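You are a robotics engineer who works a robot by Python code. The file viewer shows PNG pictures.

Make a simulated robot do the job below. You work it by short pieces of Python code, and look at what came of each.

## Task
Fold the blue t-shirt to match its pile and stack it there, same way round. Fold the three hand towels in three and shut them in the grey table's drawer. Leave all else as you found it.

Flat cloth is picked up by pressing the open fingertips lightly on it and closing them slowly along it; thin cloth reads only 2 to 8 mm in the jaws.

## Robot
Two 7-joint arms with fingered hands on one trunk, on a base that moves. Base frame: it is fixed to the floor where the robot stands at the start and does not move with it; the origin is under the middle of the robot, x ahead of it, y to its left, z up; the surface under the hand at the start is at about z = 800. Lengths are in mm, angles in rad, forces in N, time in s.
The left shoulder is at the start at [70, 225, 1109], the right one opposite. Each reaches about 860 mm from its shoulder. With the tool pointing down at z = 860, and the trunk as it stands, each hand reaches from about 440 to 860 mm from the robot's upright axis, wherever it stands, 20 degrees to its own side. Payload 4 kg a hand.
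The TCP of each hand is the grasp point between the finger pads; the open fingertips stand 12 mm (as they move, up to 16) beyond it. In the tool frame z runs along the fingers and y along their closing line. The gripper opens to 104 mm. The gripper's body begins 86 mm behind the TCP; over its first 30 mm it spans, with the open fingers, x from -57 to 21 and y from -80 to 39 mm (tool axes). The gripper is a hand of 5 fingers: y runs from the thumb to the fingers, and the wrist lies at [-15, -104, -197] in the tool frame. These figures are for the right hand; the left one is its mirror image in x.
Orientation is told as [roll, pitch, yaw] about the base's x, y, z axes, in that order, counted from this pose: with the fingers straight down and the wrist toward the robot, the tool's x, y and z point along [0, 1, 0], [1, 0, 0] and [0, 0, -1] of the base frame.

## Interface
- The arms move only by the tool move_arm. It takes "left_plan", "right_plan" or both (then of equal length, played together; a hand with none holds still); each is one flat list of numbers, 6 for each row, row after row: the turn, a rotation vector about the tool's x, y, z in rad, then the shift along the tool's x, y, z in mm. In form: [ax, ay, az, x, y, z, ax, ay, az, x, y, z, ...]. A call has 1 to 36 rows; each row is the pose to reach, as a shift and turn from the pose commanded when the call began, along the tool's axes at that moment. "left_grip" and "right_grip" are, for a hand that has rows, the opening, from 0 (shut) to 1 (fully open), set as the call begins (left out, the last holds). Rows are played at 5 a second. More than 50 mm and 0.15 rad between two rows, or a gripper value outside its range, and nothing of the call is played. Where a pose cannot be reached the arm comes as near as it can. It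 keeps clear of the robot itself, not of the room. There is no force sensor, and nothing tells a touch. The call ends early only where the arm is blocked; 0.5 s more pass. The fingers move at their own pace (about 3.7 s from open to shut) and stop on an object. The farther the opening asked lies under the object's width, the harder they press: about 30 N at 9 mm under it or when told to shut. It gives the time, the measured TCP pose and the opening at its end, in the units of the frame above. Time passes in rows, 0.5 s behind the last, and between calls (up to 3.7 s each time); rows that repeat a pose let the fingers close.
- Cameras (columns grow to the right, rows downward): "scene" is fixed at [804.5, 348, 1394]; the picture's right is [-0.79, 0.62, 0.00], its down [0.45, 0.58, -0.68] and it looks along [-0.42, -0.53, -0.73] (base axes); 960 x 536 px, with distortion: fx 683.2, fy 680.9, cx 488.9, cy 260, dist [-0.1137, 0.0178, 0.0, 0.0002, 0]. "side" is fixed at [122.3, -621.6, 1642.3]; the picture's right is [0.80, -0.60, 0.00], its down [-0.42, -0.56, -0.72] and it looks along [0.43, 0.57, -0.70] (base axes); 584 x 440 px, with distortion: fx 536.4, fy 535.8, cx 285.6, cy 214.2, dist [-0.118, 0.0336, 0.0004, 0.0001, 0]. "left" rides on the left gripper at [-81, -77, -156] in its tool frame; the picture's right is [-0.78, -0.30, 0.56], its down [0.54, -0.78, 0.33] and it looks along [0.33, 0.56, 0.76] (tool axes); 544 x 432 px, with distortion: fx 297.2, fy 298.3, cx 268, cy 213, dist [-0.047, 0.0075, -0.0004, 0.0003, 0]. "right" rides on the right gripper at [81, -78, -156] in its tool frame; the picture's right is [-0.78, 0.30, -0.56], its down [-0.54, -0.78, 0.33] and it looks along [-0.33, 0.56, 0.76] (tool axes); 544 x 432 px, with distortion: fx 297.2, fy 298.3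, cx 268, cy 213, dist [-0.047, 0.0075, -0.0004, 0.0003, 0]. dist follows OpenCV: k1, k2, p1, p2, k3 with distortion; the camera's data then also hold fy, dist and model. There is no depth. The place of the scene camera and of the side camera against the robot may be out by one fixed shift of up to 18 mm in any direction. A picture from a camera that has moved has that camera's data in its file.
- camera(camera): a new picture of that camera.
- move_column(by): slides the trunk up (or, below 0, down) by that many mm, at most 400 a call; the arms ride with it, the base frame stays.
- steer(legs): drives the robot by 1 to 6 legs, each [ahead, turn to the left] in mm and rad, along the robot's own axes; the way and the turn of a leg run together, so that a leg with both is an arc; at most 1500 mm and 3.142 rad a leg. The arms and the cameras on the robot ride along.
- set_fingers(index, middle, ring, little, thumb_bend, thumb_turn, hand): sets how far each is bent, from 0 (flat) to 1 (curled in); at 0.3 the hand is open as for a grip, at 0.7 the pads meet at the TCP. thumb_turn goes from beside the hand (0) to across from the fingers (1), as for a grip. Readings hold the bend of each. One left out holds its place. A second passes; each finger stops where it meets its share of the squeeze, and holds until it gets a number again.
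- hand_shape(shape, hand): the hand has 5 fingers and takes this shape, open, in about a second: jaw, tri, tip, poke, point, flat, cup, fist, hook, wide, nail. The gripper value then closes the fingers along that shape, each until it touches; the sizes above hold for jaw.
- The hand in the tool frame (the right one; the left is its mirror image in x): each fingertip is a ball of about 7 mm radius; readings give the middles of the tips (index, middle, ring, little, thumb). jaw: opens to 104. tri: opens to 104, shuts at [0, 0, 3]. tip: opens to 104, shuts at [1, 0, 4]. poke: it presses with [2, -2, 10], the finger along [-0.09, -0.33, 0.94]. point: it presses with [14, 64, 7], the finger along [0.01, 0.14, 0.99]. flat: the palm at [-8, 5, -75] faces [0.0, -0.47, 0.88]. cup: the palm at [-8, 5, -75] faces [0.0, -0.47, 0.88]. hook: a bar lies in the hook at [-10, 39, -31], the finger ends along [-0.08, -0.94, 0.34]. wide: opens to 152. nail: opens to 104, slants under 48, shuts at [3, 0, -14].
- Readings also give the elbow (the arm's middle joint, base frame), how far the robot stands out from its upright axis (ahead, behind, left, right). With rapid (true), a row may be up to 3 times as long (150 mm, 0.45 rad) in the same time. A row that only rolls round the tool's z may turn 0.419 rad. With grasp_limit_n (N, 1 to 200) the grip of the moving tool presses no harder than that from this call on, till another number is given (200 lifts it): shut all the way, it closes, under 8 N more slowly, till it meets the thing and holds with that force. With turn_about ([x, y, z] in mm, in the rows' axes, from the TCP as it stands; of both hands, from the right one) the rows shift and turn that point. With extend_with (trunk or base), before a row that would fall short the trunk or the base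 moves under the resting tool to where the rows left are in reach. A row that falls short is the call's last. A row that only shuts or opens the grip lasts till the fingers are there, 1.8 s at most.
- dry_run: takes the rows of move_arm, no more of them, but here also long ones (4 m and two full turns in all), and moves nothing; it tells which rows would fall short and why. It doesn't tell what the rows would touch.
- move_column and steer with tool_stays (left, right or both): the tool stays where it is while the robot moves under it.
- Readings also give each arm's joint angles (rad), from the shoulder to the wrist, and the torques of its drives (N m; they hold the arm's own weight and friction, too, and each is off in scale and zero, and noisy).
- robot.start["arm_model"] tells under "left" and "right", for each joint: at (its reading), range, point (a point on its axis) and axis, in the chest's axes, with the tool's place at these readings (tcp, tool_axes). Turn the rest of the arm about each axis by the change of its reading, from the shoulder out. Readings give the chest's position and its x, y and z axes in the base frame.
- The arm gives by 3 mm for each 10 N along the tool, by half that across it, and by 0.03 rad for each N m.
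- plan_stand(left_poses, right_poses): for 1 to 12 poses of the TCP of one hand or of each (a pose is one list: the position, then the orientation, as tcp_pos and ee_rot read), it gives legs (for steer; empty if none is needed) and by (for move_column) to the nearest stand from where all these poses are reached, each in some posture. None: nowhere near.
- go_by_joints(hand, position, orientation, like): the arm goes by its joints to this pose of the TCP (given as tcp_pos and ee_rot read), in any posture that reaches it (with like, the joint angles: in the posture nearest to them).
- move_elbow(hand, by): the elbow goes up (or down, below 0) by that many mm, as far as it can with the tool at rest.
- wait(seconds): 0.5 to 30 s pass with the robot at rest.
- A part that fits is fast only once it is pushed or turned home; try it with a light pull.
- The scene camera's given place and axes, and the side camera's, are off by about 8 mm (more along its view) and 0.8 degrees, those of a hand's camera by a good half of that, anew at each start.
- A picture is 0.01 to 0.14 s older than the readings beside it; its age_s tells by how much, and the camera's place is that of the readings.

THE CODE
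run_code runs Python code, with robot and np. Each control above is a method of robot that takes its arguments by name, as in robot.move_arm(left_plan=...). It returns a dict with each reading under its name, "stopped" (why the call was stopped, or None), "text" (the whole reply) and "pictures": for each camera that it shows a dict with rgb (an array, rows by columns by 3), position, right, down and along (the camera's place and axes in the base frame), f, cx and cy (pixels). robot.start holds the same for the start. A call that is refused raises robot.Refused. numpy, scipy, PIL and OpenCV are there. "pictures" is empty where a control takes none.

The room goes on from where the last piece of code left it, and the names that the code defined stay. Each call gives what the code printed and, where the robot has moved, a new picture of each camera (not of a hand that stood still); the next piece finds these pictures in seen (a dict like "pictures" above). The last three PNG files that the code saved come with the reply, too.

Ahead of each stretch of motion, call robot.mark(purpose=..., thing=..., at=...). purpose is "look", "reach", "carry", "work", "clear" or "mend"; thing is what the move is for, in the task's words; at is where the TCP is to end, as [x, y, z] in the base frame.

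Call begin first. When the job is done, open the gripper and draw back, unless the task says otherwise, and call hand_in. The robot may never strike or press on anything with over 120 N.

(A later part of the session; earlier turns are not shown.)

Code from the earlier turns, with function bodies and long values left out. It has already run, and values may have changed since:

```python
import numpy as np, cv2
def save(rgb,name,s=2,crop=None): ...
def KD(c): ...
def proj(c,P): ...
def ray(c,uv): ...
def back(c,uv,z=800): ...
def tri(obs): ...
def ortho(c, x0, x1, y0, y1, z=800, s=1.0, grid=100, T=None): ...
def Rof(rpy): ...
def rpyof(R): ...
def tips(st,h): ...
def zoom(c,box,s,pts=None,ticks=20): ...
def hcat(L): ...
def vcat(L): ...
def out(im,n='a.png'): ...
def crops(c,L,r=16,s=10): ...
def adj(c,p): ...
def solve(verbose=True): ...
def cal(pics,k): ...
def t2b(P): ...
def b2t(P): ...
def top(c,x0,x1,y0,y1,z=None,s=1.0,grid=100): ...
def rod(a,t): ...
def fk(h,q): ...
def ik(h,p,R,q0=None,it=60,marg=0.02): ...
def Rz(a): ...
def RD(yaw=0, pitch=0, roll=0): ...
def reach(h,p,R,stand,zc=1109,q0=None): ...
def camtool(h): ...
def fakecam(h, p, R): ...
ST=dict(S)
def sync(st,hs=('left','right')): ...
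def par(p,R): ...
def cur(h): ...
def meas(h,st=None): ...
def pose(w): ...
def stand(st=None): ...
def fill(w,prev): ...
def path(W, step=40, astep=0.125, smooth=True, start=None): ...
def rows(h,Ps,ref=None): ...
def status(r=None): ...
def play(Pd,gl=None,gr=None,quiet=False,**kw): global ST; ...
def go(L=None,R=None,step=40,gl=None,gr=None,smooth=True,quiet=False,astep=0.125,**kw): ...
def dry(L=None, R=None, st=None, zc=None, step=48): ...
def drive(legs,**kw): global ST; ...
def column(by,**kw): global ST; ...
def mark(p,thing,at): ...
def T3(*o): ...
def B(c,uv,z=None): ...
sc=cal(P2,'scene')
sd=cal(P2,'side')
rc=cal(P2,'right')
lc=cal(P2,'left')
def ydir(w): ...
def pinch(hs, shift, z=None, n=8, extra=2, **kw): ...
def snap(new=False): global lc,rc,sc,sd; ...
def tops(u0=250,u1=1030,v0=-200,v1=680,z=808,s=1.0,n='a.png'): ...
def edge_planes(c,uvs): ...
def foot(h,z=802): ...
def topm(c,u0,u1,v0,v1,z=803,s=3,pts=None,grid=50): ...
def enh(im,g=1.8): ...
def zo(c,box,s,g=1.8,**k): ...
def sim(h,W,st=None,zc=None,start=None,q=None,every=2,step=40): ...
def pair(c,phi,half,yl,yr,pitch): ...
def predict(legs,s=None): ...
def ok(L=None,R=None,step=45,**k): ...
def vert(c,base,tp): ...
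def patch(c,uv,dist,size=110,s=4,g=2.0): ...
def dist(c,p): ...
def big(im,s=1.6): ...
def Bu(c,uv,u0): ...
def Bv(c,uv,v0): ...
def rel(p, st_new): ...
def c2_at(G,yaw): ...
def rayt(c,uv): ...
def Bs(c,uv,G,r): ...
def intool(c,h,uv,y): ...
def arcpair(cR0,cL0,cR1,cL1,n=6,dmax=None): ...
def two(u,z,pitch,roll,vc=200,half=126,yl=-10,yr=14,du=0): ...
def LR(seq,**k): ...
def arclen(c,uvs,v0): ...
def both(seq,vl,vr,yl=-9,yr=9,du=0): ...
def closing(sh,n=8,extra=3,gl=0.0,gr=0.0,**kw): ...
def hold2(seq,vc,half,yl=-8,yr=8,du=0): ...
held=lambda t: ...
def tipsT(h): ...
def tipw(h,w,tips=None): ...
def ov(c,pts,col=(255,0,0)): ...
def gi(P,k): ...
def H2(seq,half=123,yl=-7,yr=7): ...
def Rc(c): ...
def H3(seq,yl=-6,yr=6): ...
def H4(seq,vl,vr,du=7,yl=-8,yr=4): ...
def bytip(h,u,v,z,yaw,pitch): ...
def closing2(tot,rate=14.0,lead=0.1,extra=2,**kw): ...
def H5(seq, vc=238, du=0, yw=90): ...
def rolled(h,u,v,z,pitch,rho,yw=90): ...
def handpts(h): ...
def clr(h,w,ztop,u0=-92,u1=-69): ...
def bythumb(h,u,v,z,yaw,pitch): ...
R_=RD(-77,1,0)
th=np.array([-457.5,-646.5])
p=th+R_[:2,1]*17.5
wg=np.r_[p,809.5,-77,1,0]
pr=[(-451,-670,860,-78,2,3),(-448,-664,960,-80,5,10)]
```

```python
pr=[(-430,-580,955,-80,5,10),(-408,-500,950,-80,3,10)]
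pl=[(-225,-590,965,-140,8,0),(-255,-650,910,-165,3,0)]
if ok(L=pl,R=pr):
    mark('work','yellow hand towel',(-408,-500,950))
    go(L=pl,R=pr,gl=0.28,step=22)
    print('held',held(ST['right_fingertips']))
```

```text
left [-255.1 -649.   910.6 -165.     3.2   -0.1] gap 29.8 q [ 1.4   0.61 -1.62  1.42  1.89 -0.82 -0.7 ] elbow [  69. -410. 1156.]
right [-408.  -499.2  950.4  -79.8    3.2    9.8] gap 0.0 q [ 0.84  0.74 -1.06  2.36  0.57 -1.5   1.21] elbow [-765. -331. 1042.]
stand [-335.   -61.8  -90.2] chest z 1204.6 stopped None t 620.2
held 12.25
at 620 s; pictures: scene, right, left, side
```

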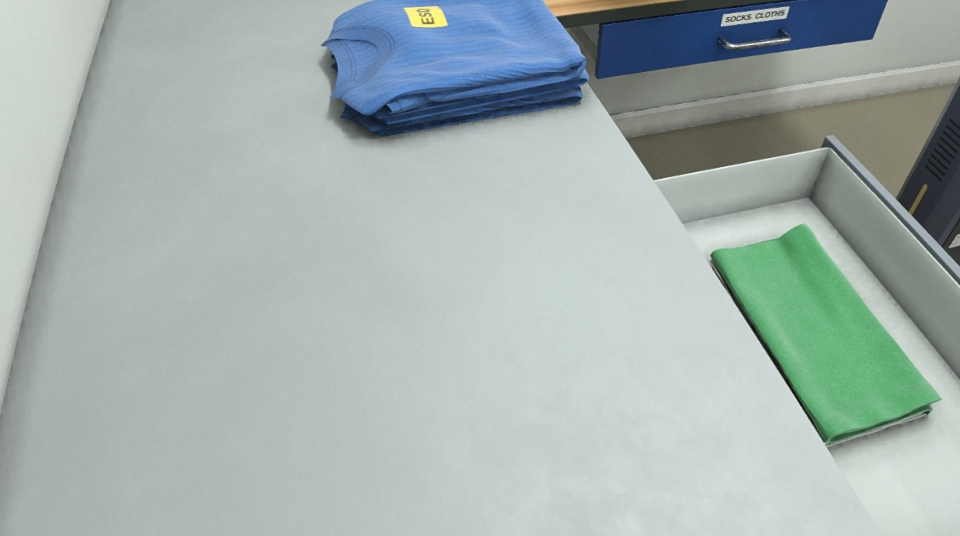

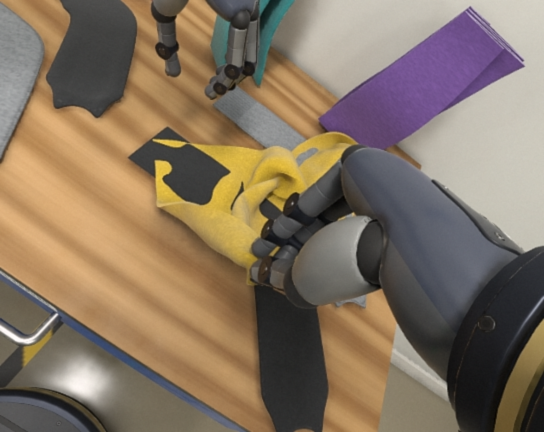

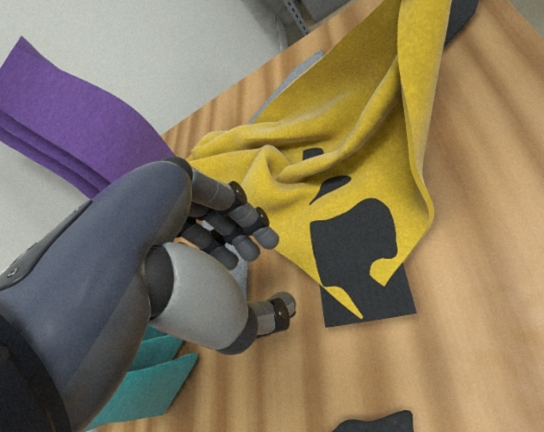

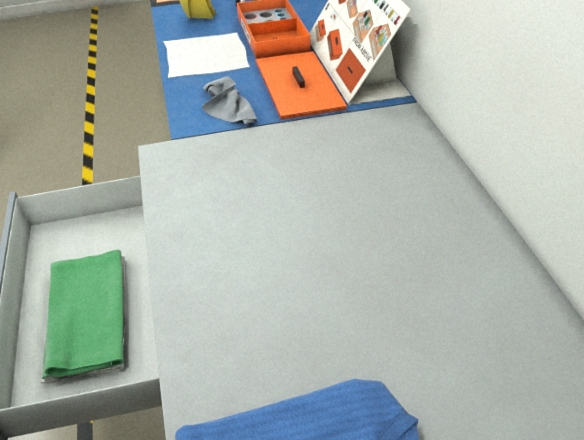

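```python
snap()
print('Y1',T3((lc,(363,318)),(rc,(153,141))))
print('short edge',B(lc,[(385,287),(410,252),(434,218)],804).round(),T3((lc,(434,216)),(rc,(157,205))))
print('long edge',B(lc,[(320,285),(280,252)],803).round())
print('sock',B(lc,[(326,327),(416,313),(405,262)],803).round())
out(top(lc,-520,-180,-800,-440,z=803,grid=50,s=2.6),'a.png')
```

```text
[-234.7 -630.8  799.5] [1.8 1.8]
Y1 [-234.72 -630.79  799.55]
[-299.2 -553.2  813. ] [1.6 1.6]
short edge [[-254. -604.  804.]
 [-278. -578.  804.]
 [-300. -553.  804.]] [-299.16 -553.18  813.01]
long edge [[-268. -663.  803.]
 [-313. -703.  803.]]
sock [[-231. -662.  803.]
 [-230. -587.  803.]
 [-271. -584.  803.]]
at 620 s; pictures: a.png
```

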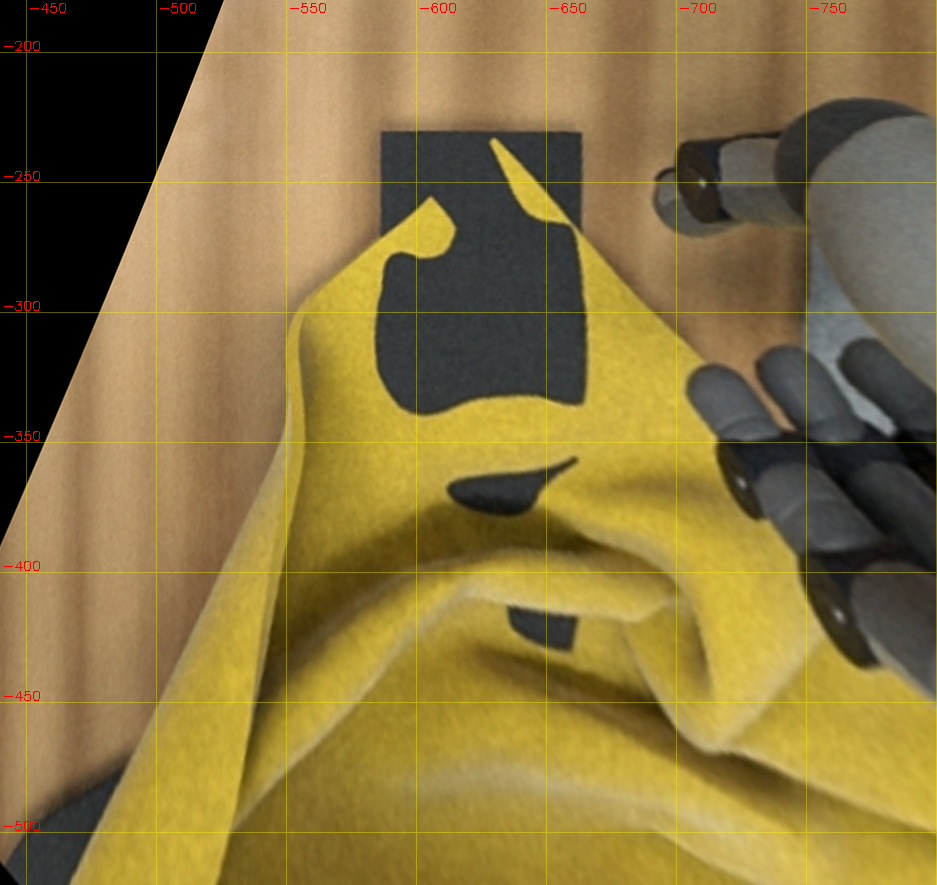

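```python
mark('work','yellow hand towel',(-408,-405,950))
drive([[-95,0]])
print('held',held(ST['right_fingertips']))
snap(new=True)
out(top(lc,-480,-160,-720,-400,z=803,grid=50,s=3),'a.png')
```

```text
left [-254.9 -558.   908.  -165.     3.1   -0.2] gap 29.8 q [ 1.4   0.61 -1.62  1.42  1.89 -0.81 -0.7 ] elbow [  69. -316. 1155.]
right [-408.4 -408.1  948.7  -79.8    3.     9.9] gap 0.0 q [ 0.84  0.74 -1.06  2.36  0.57 -1.5   1.21] elbow [-765. -237. 1042.]
stand [-330.4   31.3  -90. ] chest z 1204.5 stopped None t 622.6
held 12.25
at 625 s; pictures: scene, right, left, side, a.png
```

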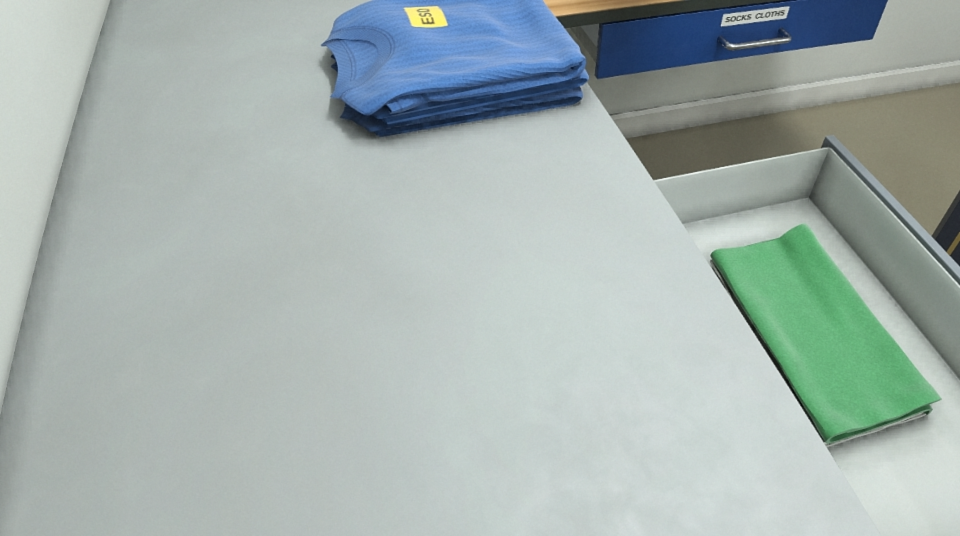

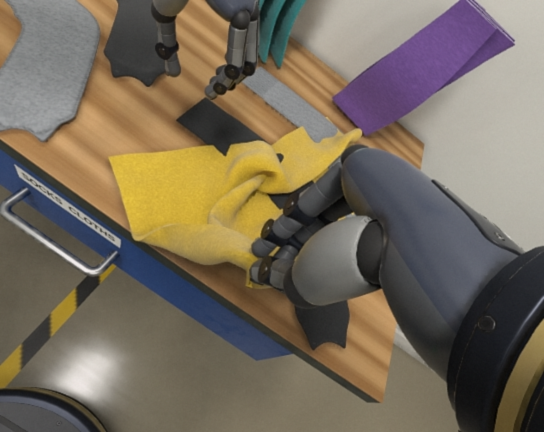

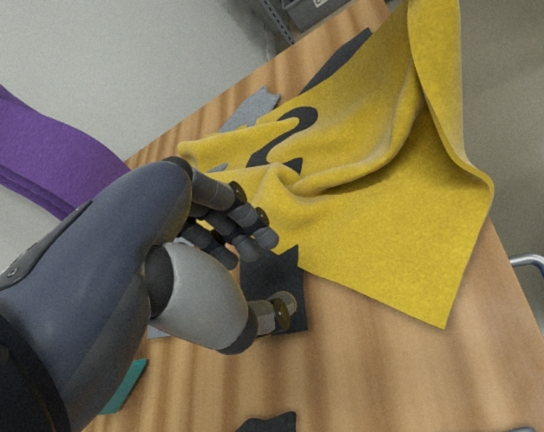

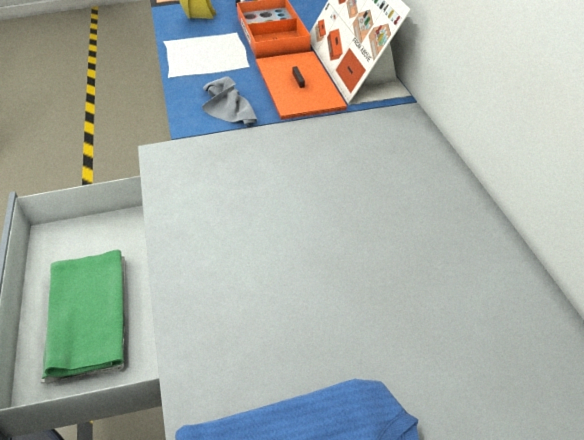

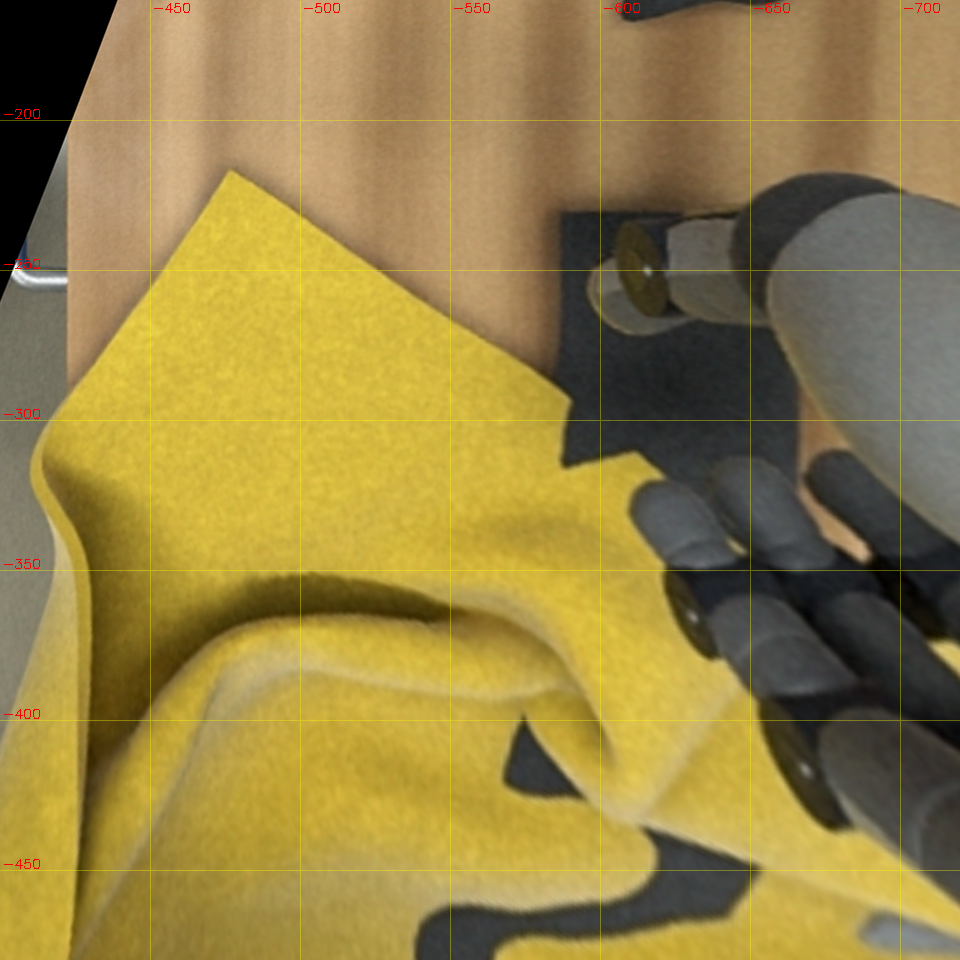

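```python
print(T3((lc,(444,329)),(rc,(109,157))))
wg=np.array([-244,-474.5,809.5,-125,2,0])
pl=[(-248,-505,870,-140,2,0),(-244,-474.5,832,-125,2,0)]
if ok(L=pl+[wg]):
    mark('reach','yellow hand towel',wg)
    go(L=pl,step=24,quiet=True)
    snap(new=True)
    tL=tipw('left',wg); tL[:,2]=803
    out(zo(ov(lc,tL),(220,190,400,370),5,1.5),'a.png')
```

```text
[-217.9 -478.4  802.2] [2.4 2.4]
[-217.9  -478.43  802.23]
at 632 s; pictures: scene, left, side, a.png
```

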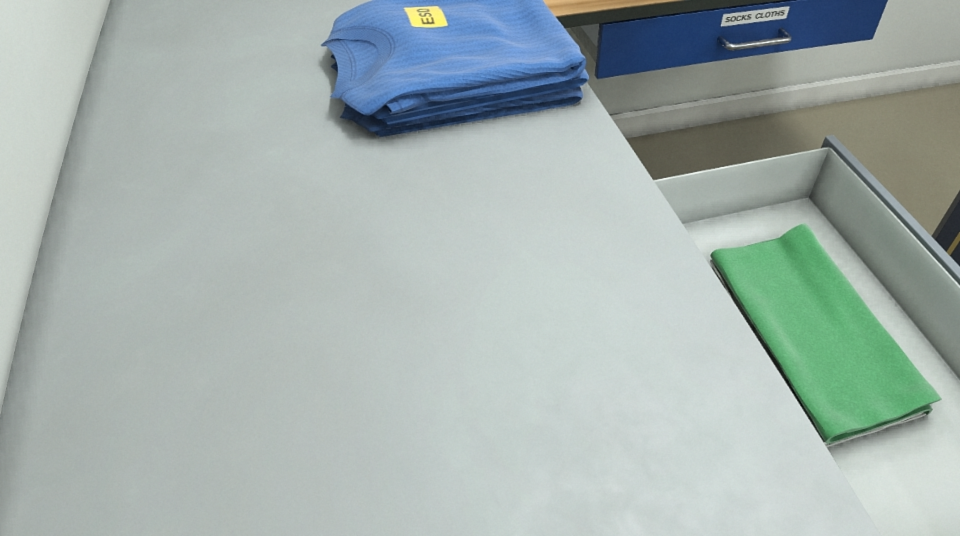

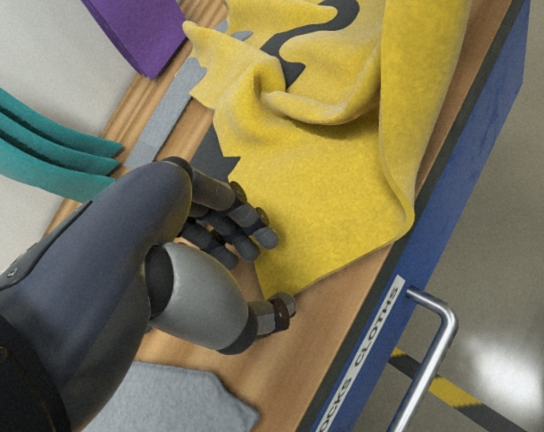

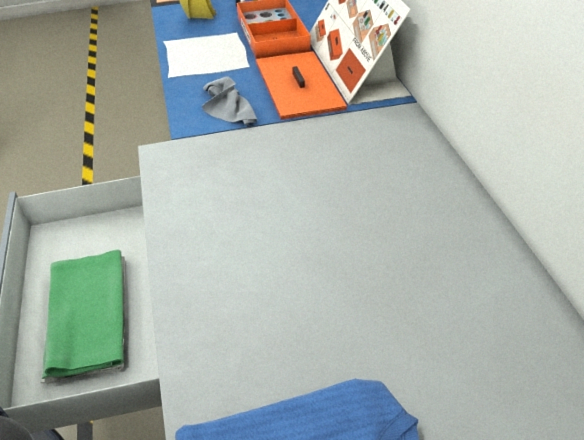

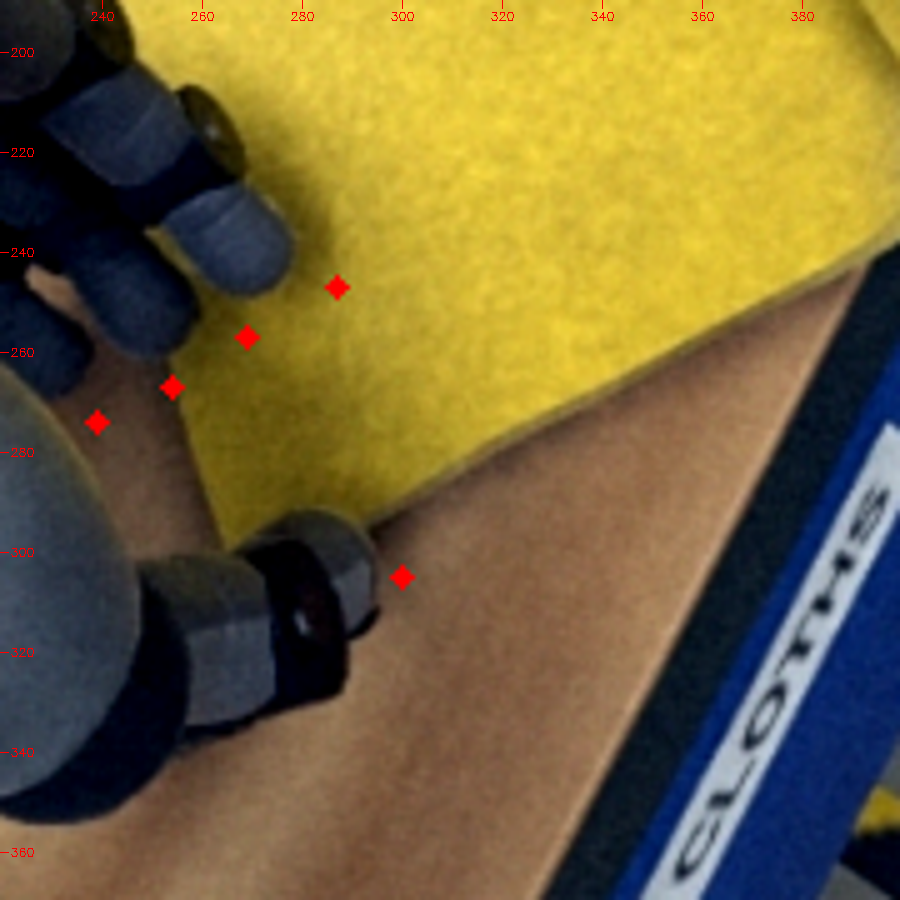

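```python
go(L=[wg],step=12,quiet=True)
pinch(['left'],11,n=6,extra=3,quiet=True)
hl=held(ST['left_fingertips']); print('held',hl)
pl=[(-245,-485,900,-118,5,-8),(-215,-495,1080,-105,15,-22),(-206,-510,1335,-97,30,-35)]
pr=[(-420,-432,985,-80,6,14),(-448,-482,1110,-82,15,25),(-454,-510,1335,-83,30,35)]
if hl>6 and ok(L=pl,R=pr):
    mark('carry','yellow hand towel',(-330,-510,1335))
    go(L=pl,R=pr,step=32)
    print('held',held(ST['left_fingertips']),held(ST['right_fingertips']))
```

```text
held -1.85
at 636 s; pictures: scene, left, side
```

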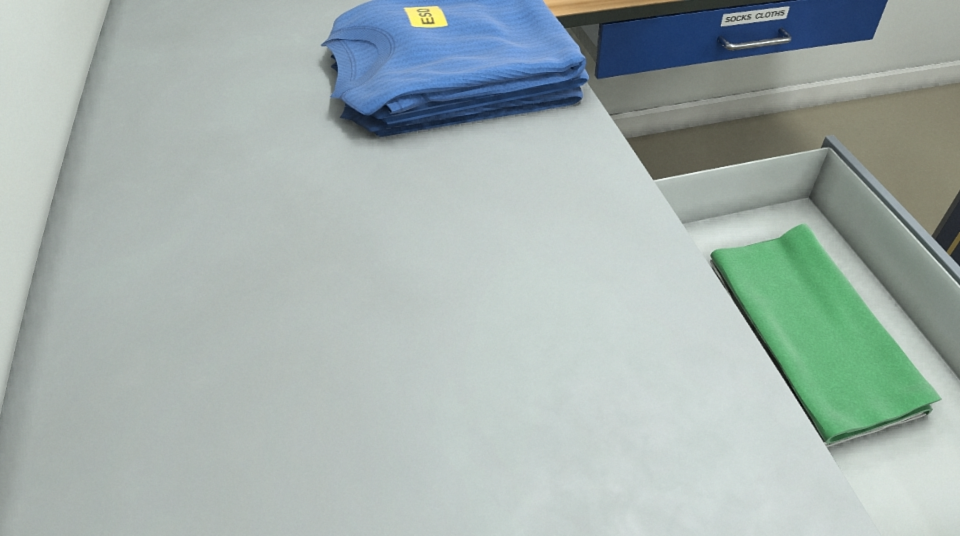

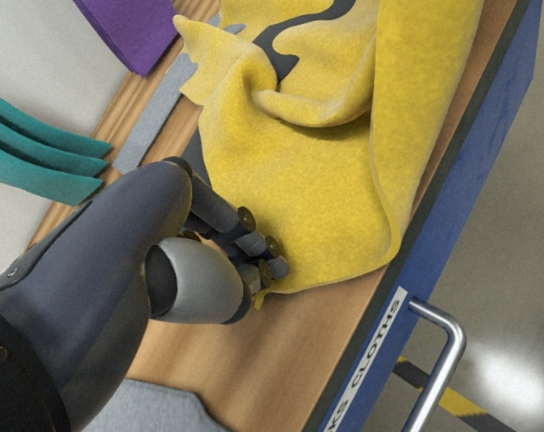

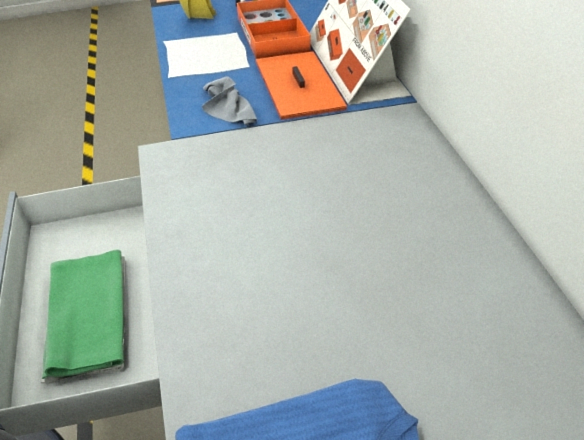

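```python
status(); print(ST['left_fingertips'], cur('left').round(1))
snap(); out(zo(lc,(200,190,420,370),4.5,1.5),'a.png')
r_=robot.camera(camera='right')['pictures']; rc=cal(r_,'right'); out(zo(rc,(60,90,260,270),5,1.5),'b.png')
```

```text
left [-251.3 -481.7  813.9 -125.1    2.3    0.2] gap 0.0 q [ 1.2   0.71 -1.74  1.86  0.61 -0.76  0.93] elbow [  96. -283. 1107.]
right [-408.4 -405.   950.5  -79.8    3.2    9.9] gap 0.0 q [ 0.84  0.74 -1.06  2.36  0.57 -1.5   1.21] elbow [-765. -237. 1042.]
stand [-330.4   31.3  -90. ] chest z 1204.4 stopped None t 635.5
[[-6.5, -1.3, 2.1], [11.1, 2.8, 3.7], [27.7, 0.4, 0.7], [43.4, 1.9, -11.9], [2.3, 2.6, -1.2]] [-250.3 -483.5  809.9 -125.     2.     0. ]
at 636 s; pictures: a.png, b.png
```

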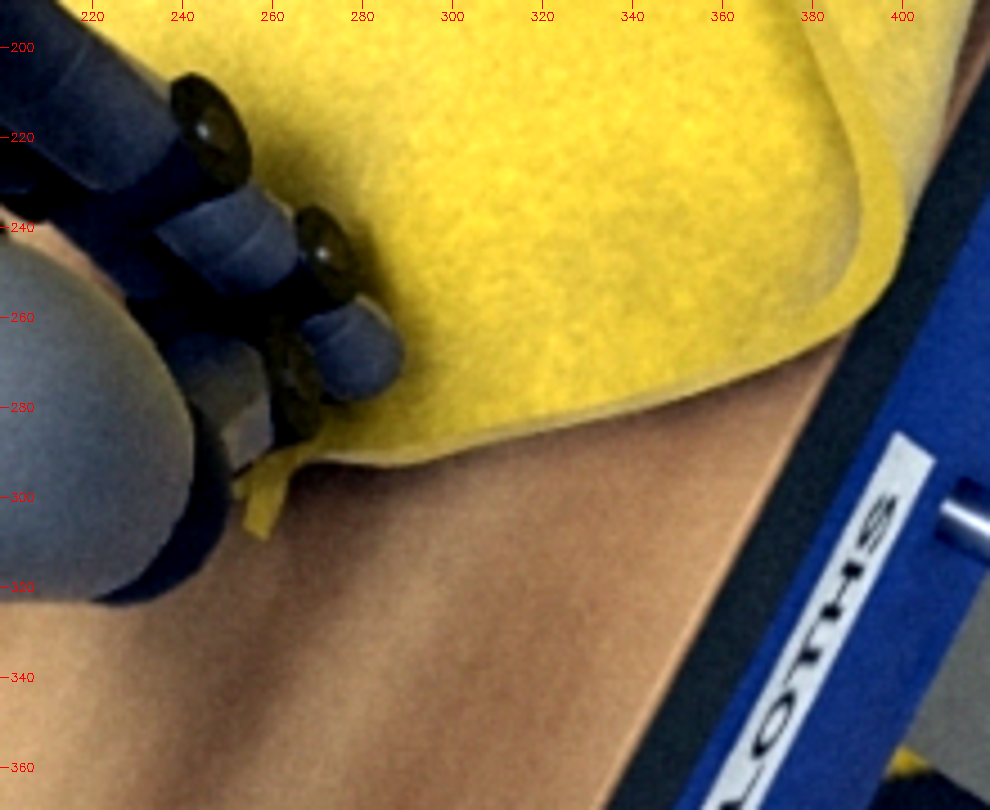

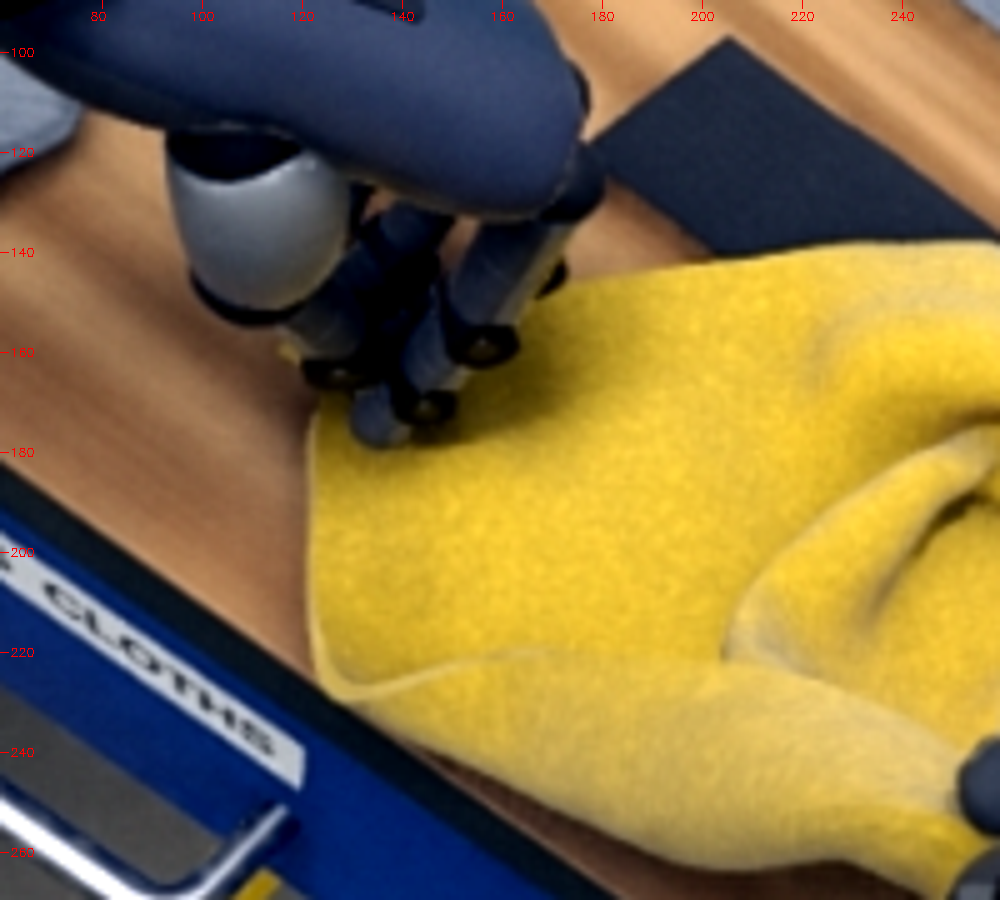

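```python
mark('mend','yellow hand towel',(-246,-478,836))
pl=[(-250,-483,822,-125,3,0),(-246,-478,836,-125,5,0)]
if ok(L=pl):
    go(L=pl,gl=0.28,step=5)
    snap(new=True)
    out(hcat([top(lc,-330,-180,-570,-420,z=803,grid=20,s=4),top(rc,-330,-180,-570,-420,z=803,grid=20,s=4)]),'a.png')
```

```text
left [-246.3 -475.9  837.8 -125.     5.     0.1] gap 27.4 q [ 1.23  0.77 -1.74  1.95  0.57 -0.77  0.96] elbow [ 111. -273. 1117.]
right [-408.2 -405.2  950.5  -79.8    3.2    9.9] gap 0.0 q [ 0.84  0.74 -1.06  2.36  0.57 -1.5   1.21] elbow [-765. -237. 1042.]
stand [-330.4   31.3  -90. ] chest z 1203.9 stopped None t 637.2
at 638 s; pictures: scene, left, side, a.png
```

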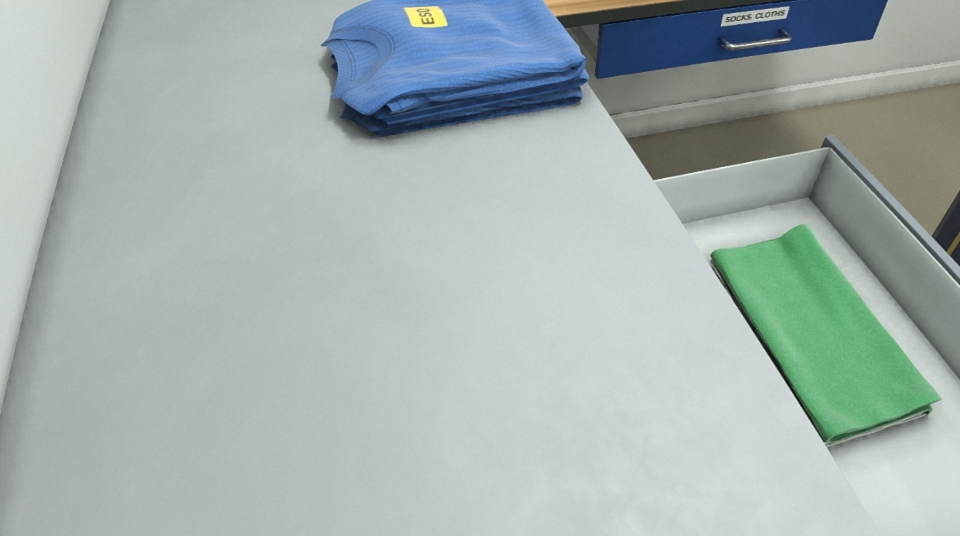

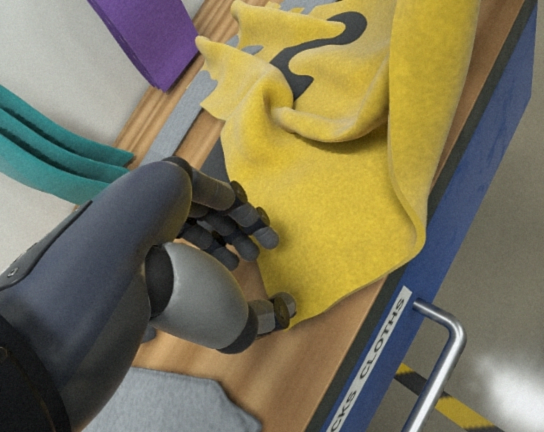

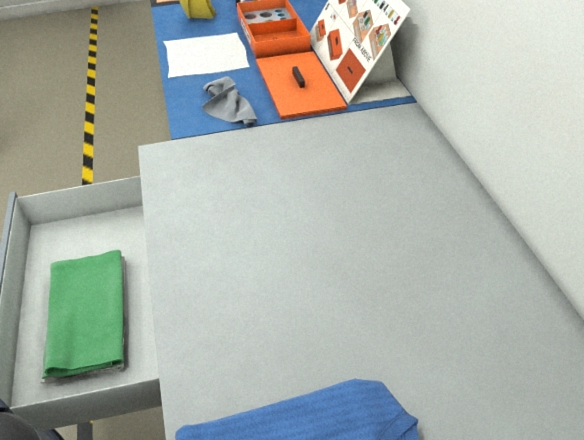

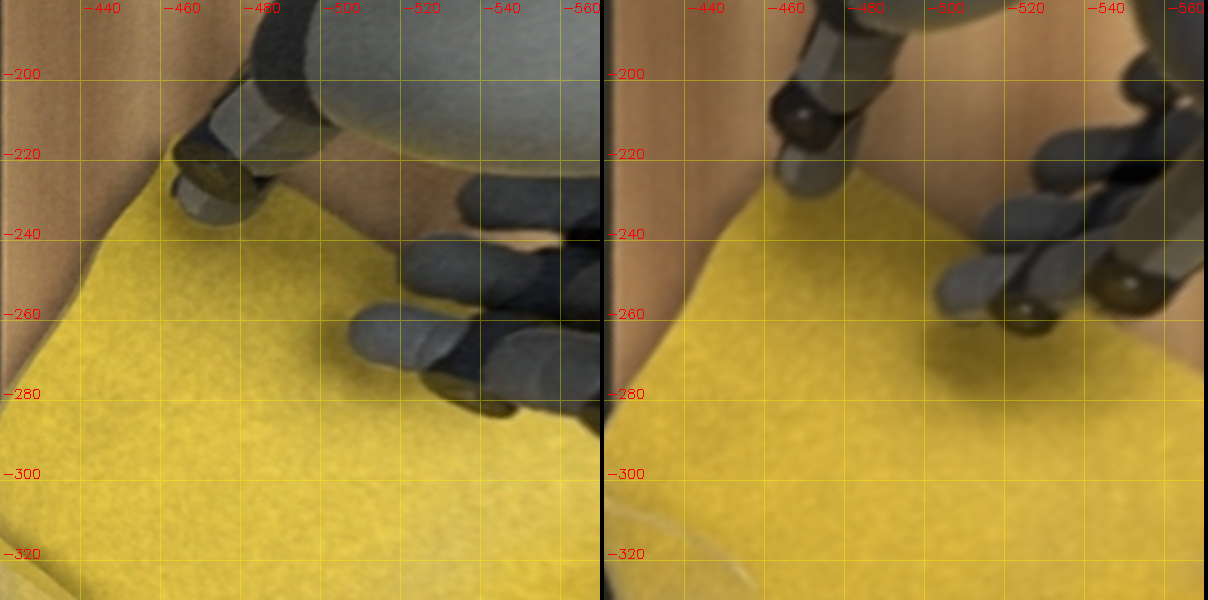

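```python
wg=np.array([-241.5,-462,809,-124,5,0])
pl=[(-241.5,-462,824,-124,5,0),wg]
if ok(L=pl):
    mark('reach','yellow hand towel',wg)
    go(L=pl,step=11,quiet=True)
    print(meas('left').round(1))
    pinch(['left'],12,quiet=True)
    hl=held(ST['left_fingertips']); print('held',hl)
    pl=[(-243,-476,900,-118,7,-8),(-215,-492,1080,-105,15,-22),(-206,-510,1335,-97,30,-35)]
    pr=[(-420,-432,985,-80,6,14),(-448,-482,1110,-82,15,25),(-454,-510,1335,-83,30,35)]
    if hl>6 and ok(L=pl,R=pr):
        mark('carry','yellow hand towel',(-330,-510,1335))
        go(L=pl,R=pr,step=32)
        print('held',held(ST['left_fingertips']),held(ST['right_fingertips']))
```

```text
[-241.8 -458.9  814.2 -124.2    5.4    0.2]
held 14.1
left [-206.  -506.1 1337.5  -97.1   30.   -34.9] gap 0.0 q [ 1.86  1.03 -1.19  1.98  1.4  -0.89  1.08] elbow [ 168. -214. 1264.]
right [-453.7 -506.4 1336.5  -83.1   29.9   35.1] gap 0.0 q [ 1.39  0.79 -0.55  1.99  1.21 -1.27  0.98] elbow [-782. -280. 1178.]
stand [-330.4   31.4  -90. ] chest z 1204.2 stopped None t 646.1
held 12.85 13.5
at 646 s; pictures: scene, right, left, side
```

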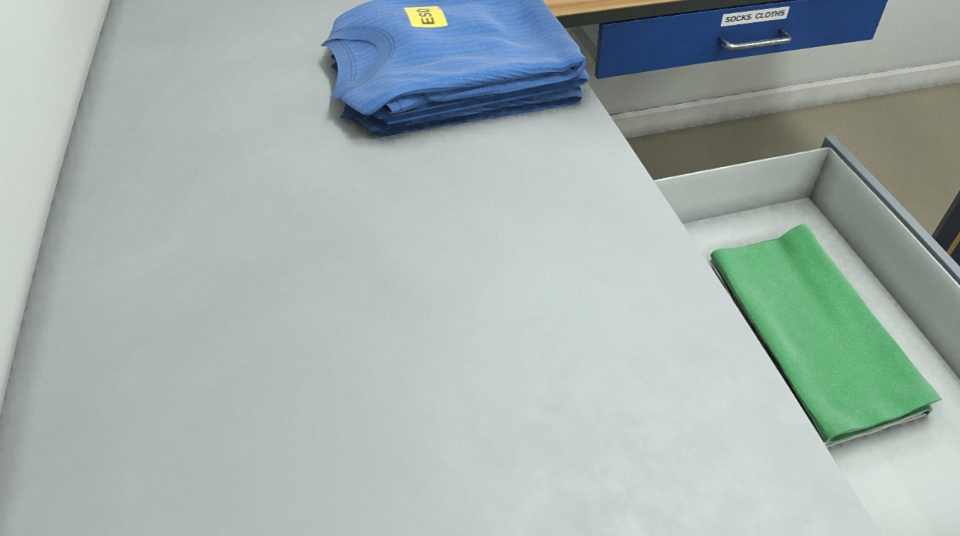

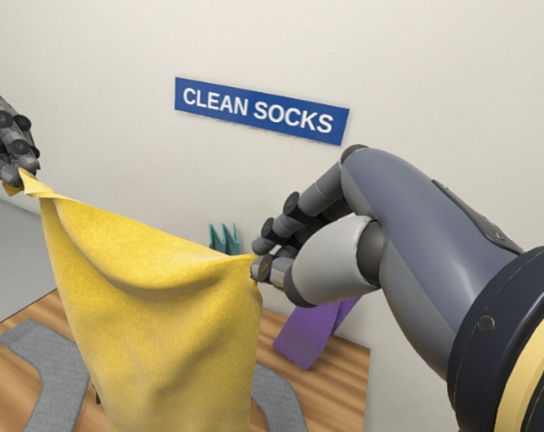

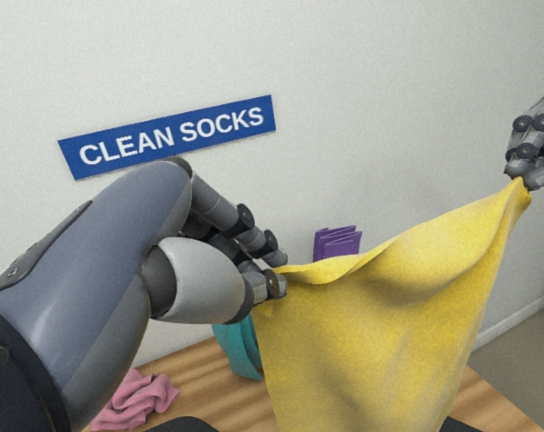

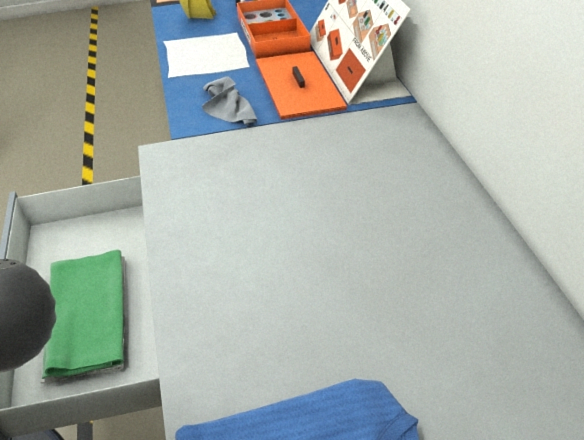

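```python
legs=[[-215,np.radians(30)],[0,np.radians(45)],[215,np.radians(15)]]
print(predict(legs))
mark('carry','yellow hand towel',(367,208,1335))
drive(legs)
print('held',held(ST['left_fingertips']),held(ST['right_fingertips']))
```

```text
[-172.8  208.7   -0. ]
left [ 360.4  340.5 1337.1   -6.7   30.1  -34.9] gap 0.0 q [ 1.86  1.03 -1.19  1.99  1.4  -0.89  1.08] elbow [  67.  714. 1263.]
right [ 362.3   92.4 1337.5    7.4   30.1   34.9] gap 0.0 q [ 1.39  0.79 -0.55  1.99  1.21 -1.27  0.97] elbow [ 139. -237. 1178.]
stand [-172.5  211.2    0.7] chest z 1204.2 stopped None t 653.0
held 12.45 -1.9500000000000002
at 653 s; pictures: scene, right, left, side
```

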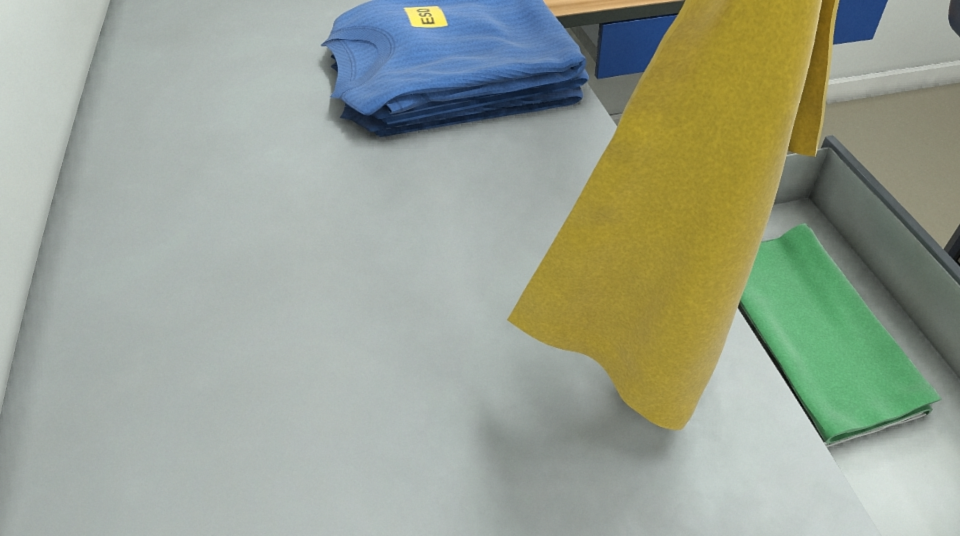

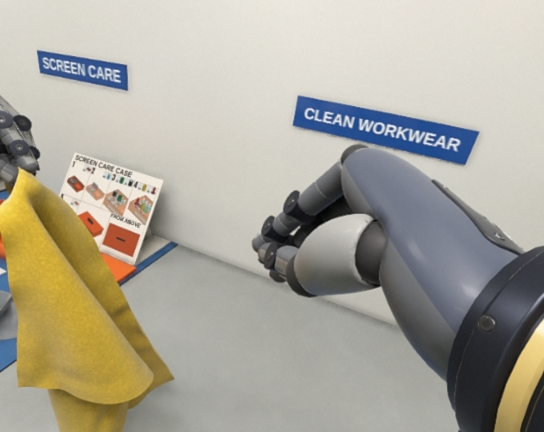

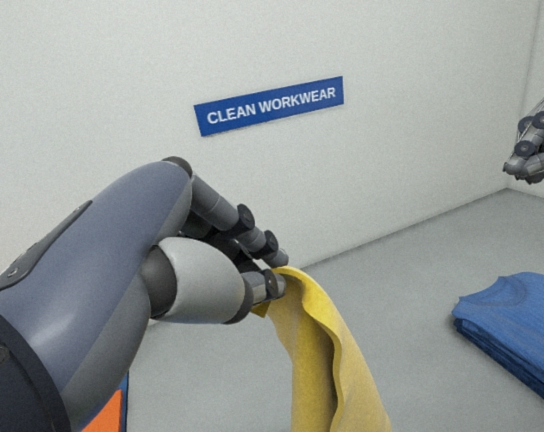

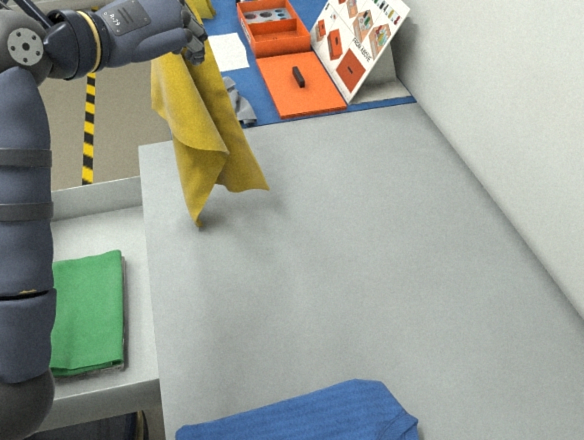

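```python
snap()
out(zo(rc,(0,150,220,432),3.8,1.4),'a.png'); out(zo(sd,(130,30,290,240),5,1.4),'b.png'); out(zo(sc,(740,0,880,190),5,1.4),'c.png')
T3((sc,(815,155)),(rc,(18,387))); T3((sd,(152,108)),(rc,(18,387))); T3((sc,(815,155)),(sd,(152,108)))
T3((sc,(507,320)),(sd,(269,189)),(rc,(174,378))); T3((sd,(228,153)),(rc,(153,378)))
```

```text
[ 309.   336.6 1093.2] [1.6 1.6]
[ 308.4  330.8 1098.7] [0.1 0.1]
[ 308.1  338.  1094.1] [0.1 0.1]
[507.  273.5 903.3] [1.4 1.5 2.5]
[ 426.2  246.9 1030.9] [2.7 2.7]
at 653 s; pictures: a.png, b.png, c.png
```

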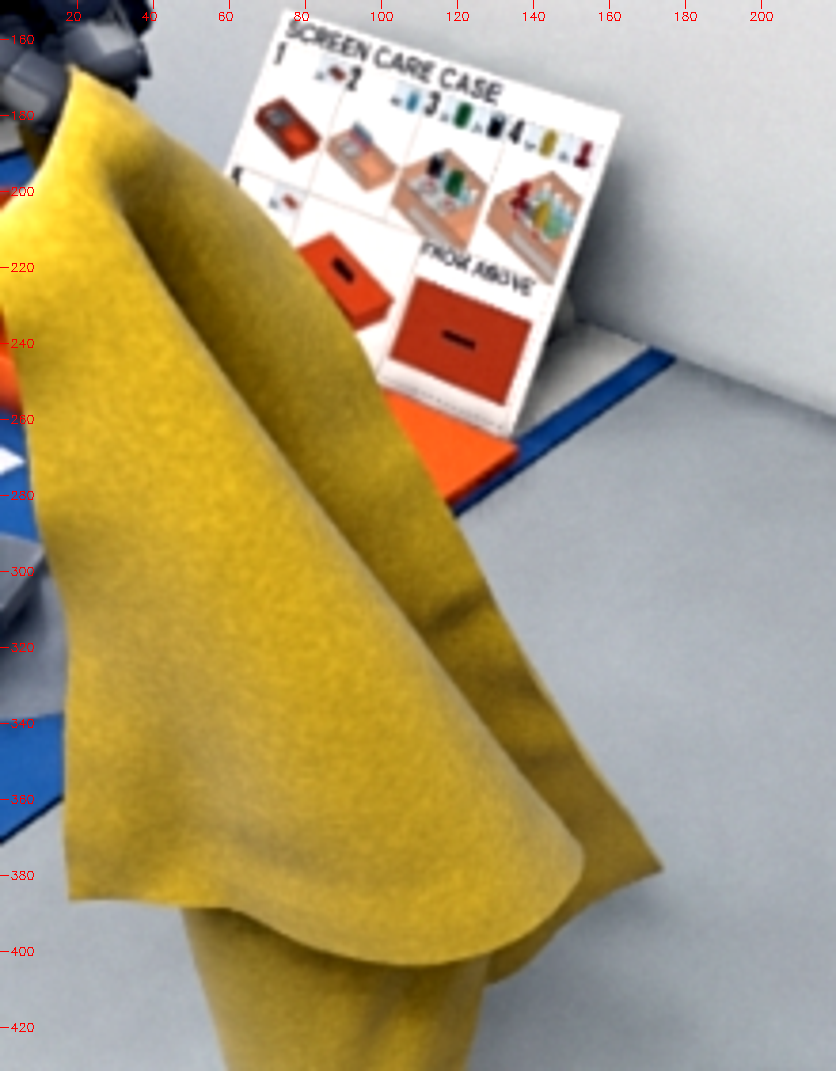

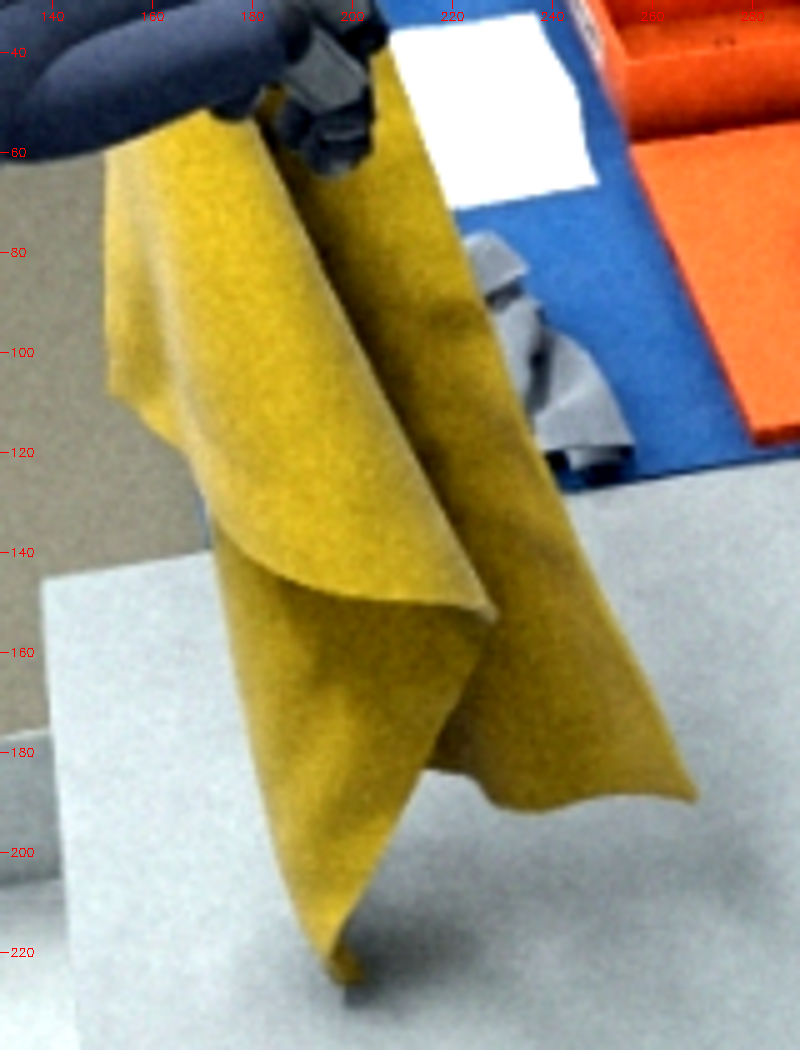

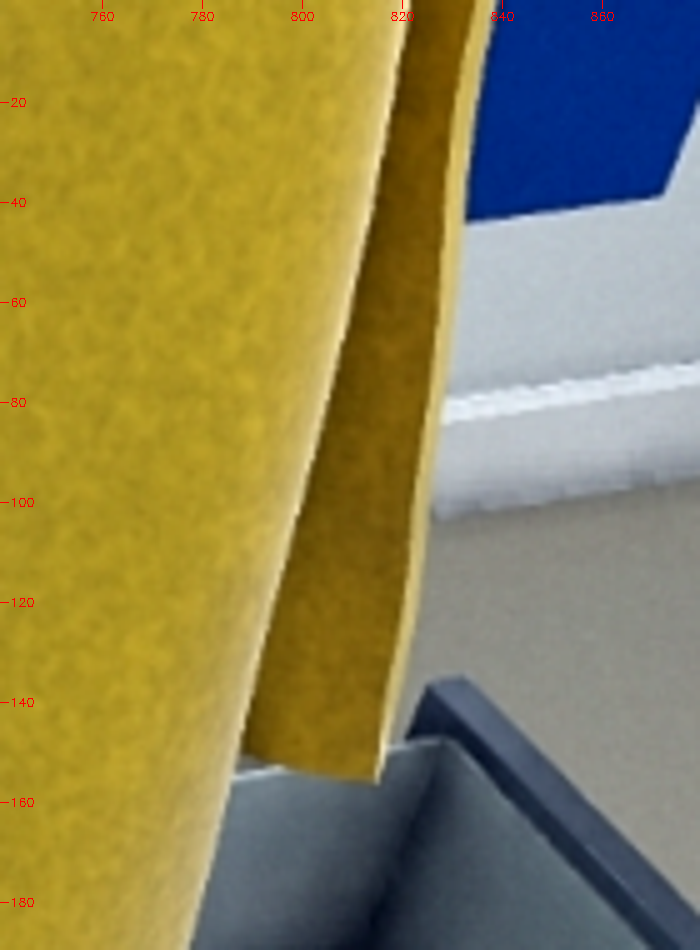

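```python
print(np.round(robot.start['arm_model']['left']['range'],2))
# long edge near the corner: intersect rays
def ray(c,uv):
    a=B(c,[uv],1000)[0]; p=b2t(np.array(c['position'])); d=a-p; return p,d/np.linalg.norm(d)
def match(c1,uv1,c2,poly):
    p,d=ray(c1,uv1); best=None; poly=np.array(poly,float)
    dense=np.vstack([np.linspace(poly[i],poly[i+1],30) for i in range(len(poly)-1)])
    for t in np.arange(150,900,1.0):
        X=p+d*t; e=np.linalg.norm(dense-proj(c2,t2b(X))[0],axis=1).min()
        if best is None or e<best[0]: best=(e,X)
    return round(best[0],1),best[1].round()
sdl=[(152,108),(165,119),(172,132),(178,141),(187,147),(200,150),(218,150),(228,153)]
for uv in [(40,387),(60,388),(80,398),(105,403),(130,400)]: print(uv,match(rc,uv,sd,sdl))
scs=[(815,155),(823,110),(829,60),(833,20),(837,0)]
for uv in [(17,360),(18,330),(14,300),(10,275)]: print(uv,match(rc,uv,sc,scs))
print('sc long',match(sc,(790,151),rc,[(18,387),(60,388),(80,398),(105,403)]))
print('main fold',[match(sc,uv,sd,[(160,100),(168,120),(173,145),(181,185),(196,220)]) for uv in [(790,140),(805,75),(760,250)]])
```

```text
[[-1.15  2.97]
 [-0.4   2.57]
 [-2.57  2.57]
 [ 0.03  2.51]
 [-2.86  2.86]
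 [-2.01  2.01]
 [-3.    3.  ]]
Traceback (most recent call last):
  File "code12", line 12, in B
    def B(c,uv,z=None): return b2t(back(c,np.reshape(uv,(-1,2)),ZT+3 if z is None else z)).round(1)
                                   ~~~~^^^^^^^^^^^^^^^^^^^^^^^^^^^^^^^^^^^^^^^^^^^^^^^^^^
  File "code2", line 17, in back
    d=ray(c,uv); t=(z-c['position'][2])/d[:,2]; return c['position']+d*t[:,None]
  File "code256", line 4, in ray
    a=B(c,[uv],1000)[0]; p=b2t(np.array(c['position'])); d=a-p; return p,d/np.linalg.norm(d)
      ~^^^^^^^^^^^^^
  File "code12", line 12, in B
    def B(c,uv,z=None): return b2t(back(c,np.reshape(uv,(-1,2)),ZT+3 if z is None else z)).round(1)
                                          ~~~~~~~~~~^^^^^^^^^^^
RecursionError: maximum recursion depth exceeded
at 653 s; pictures: none, as the robot has not moved
```

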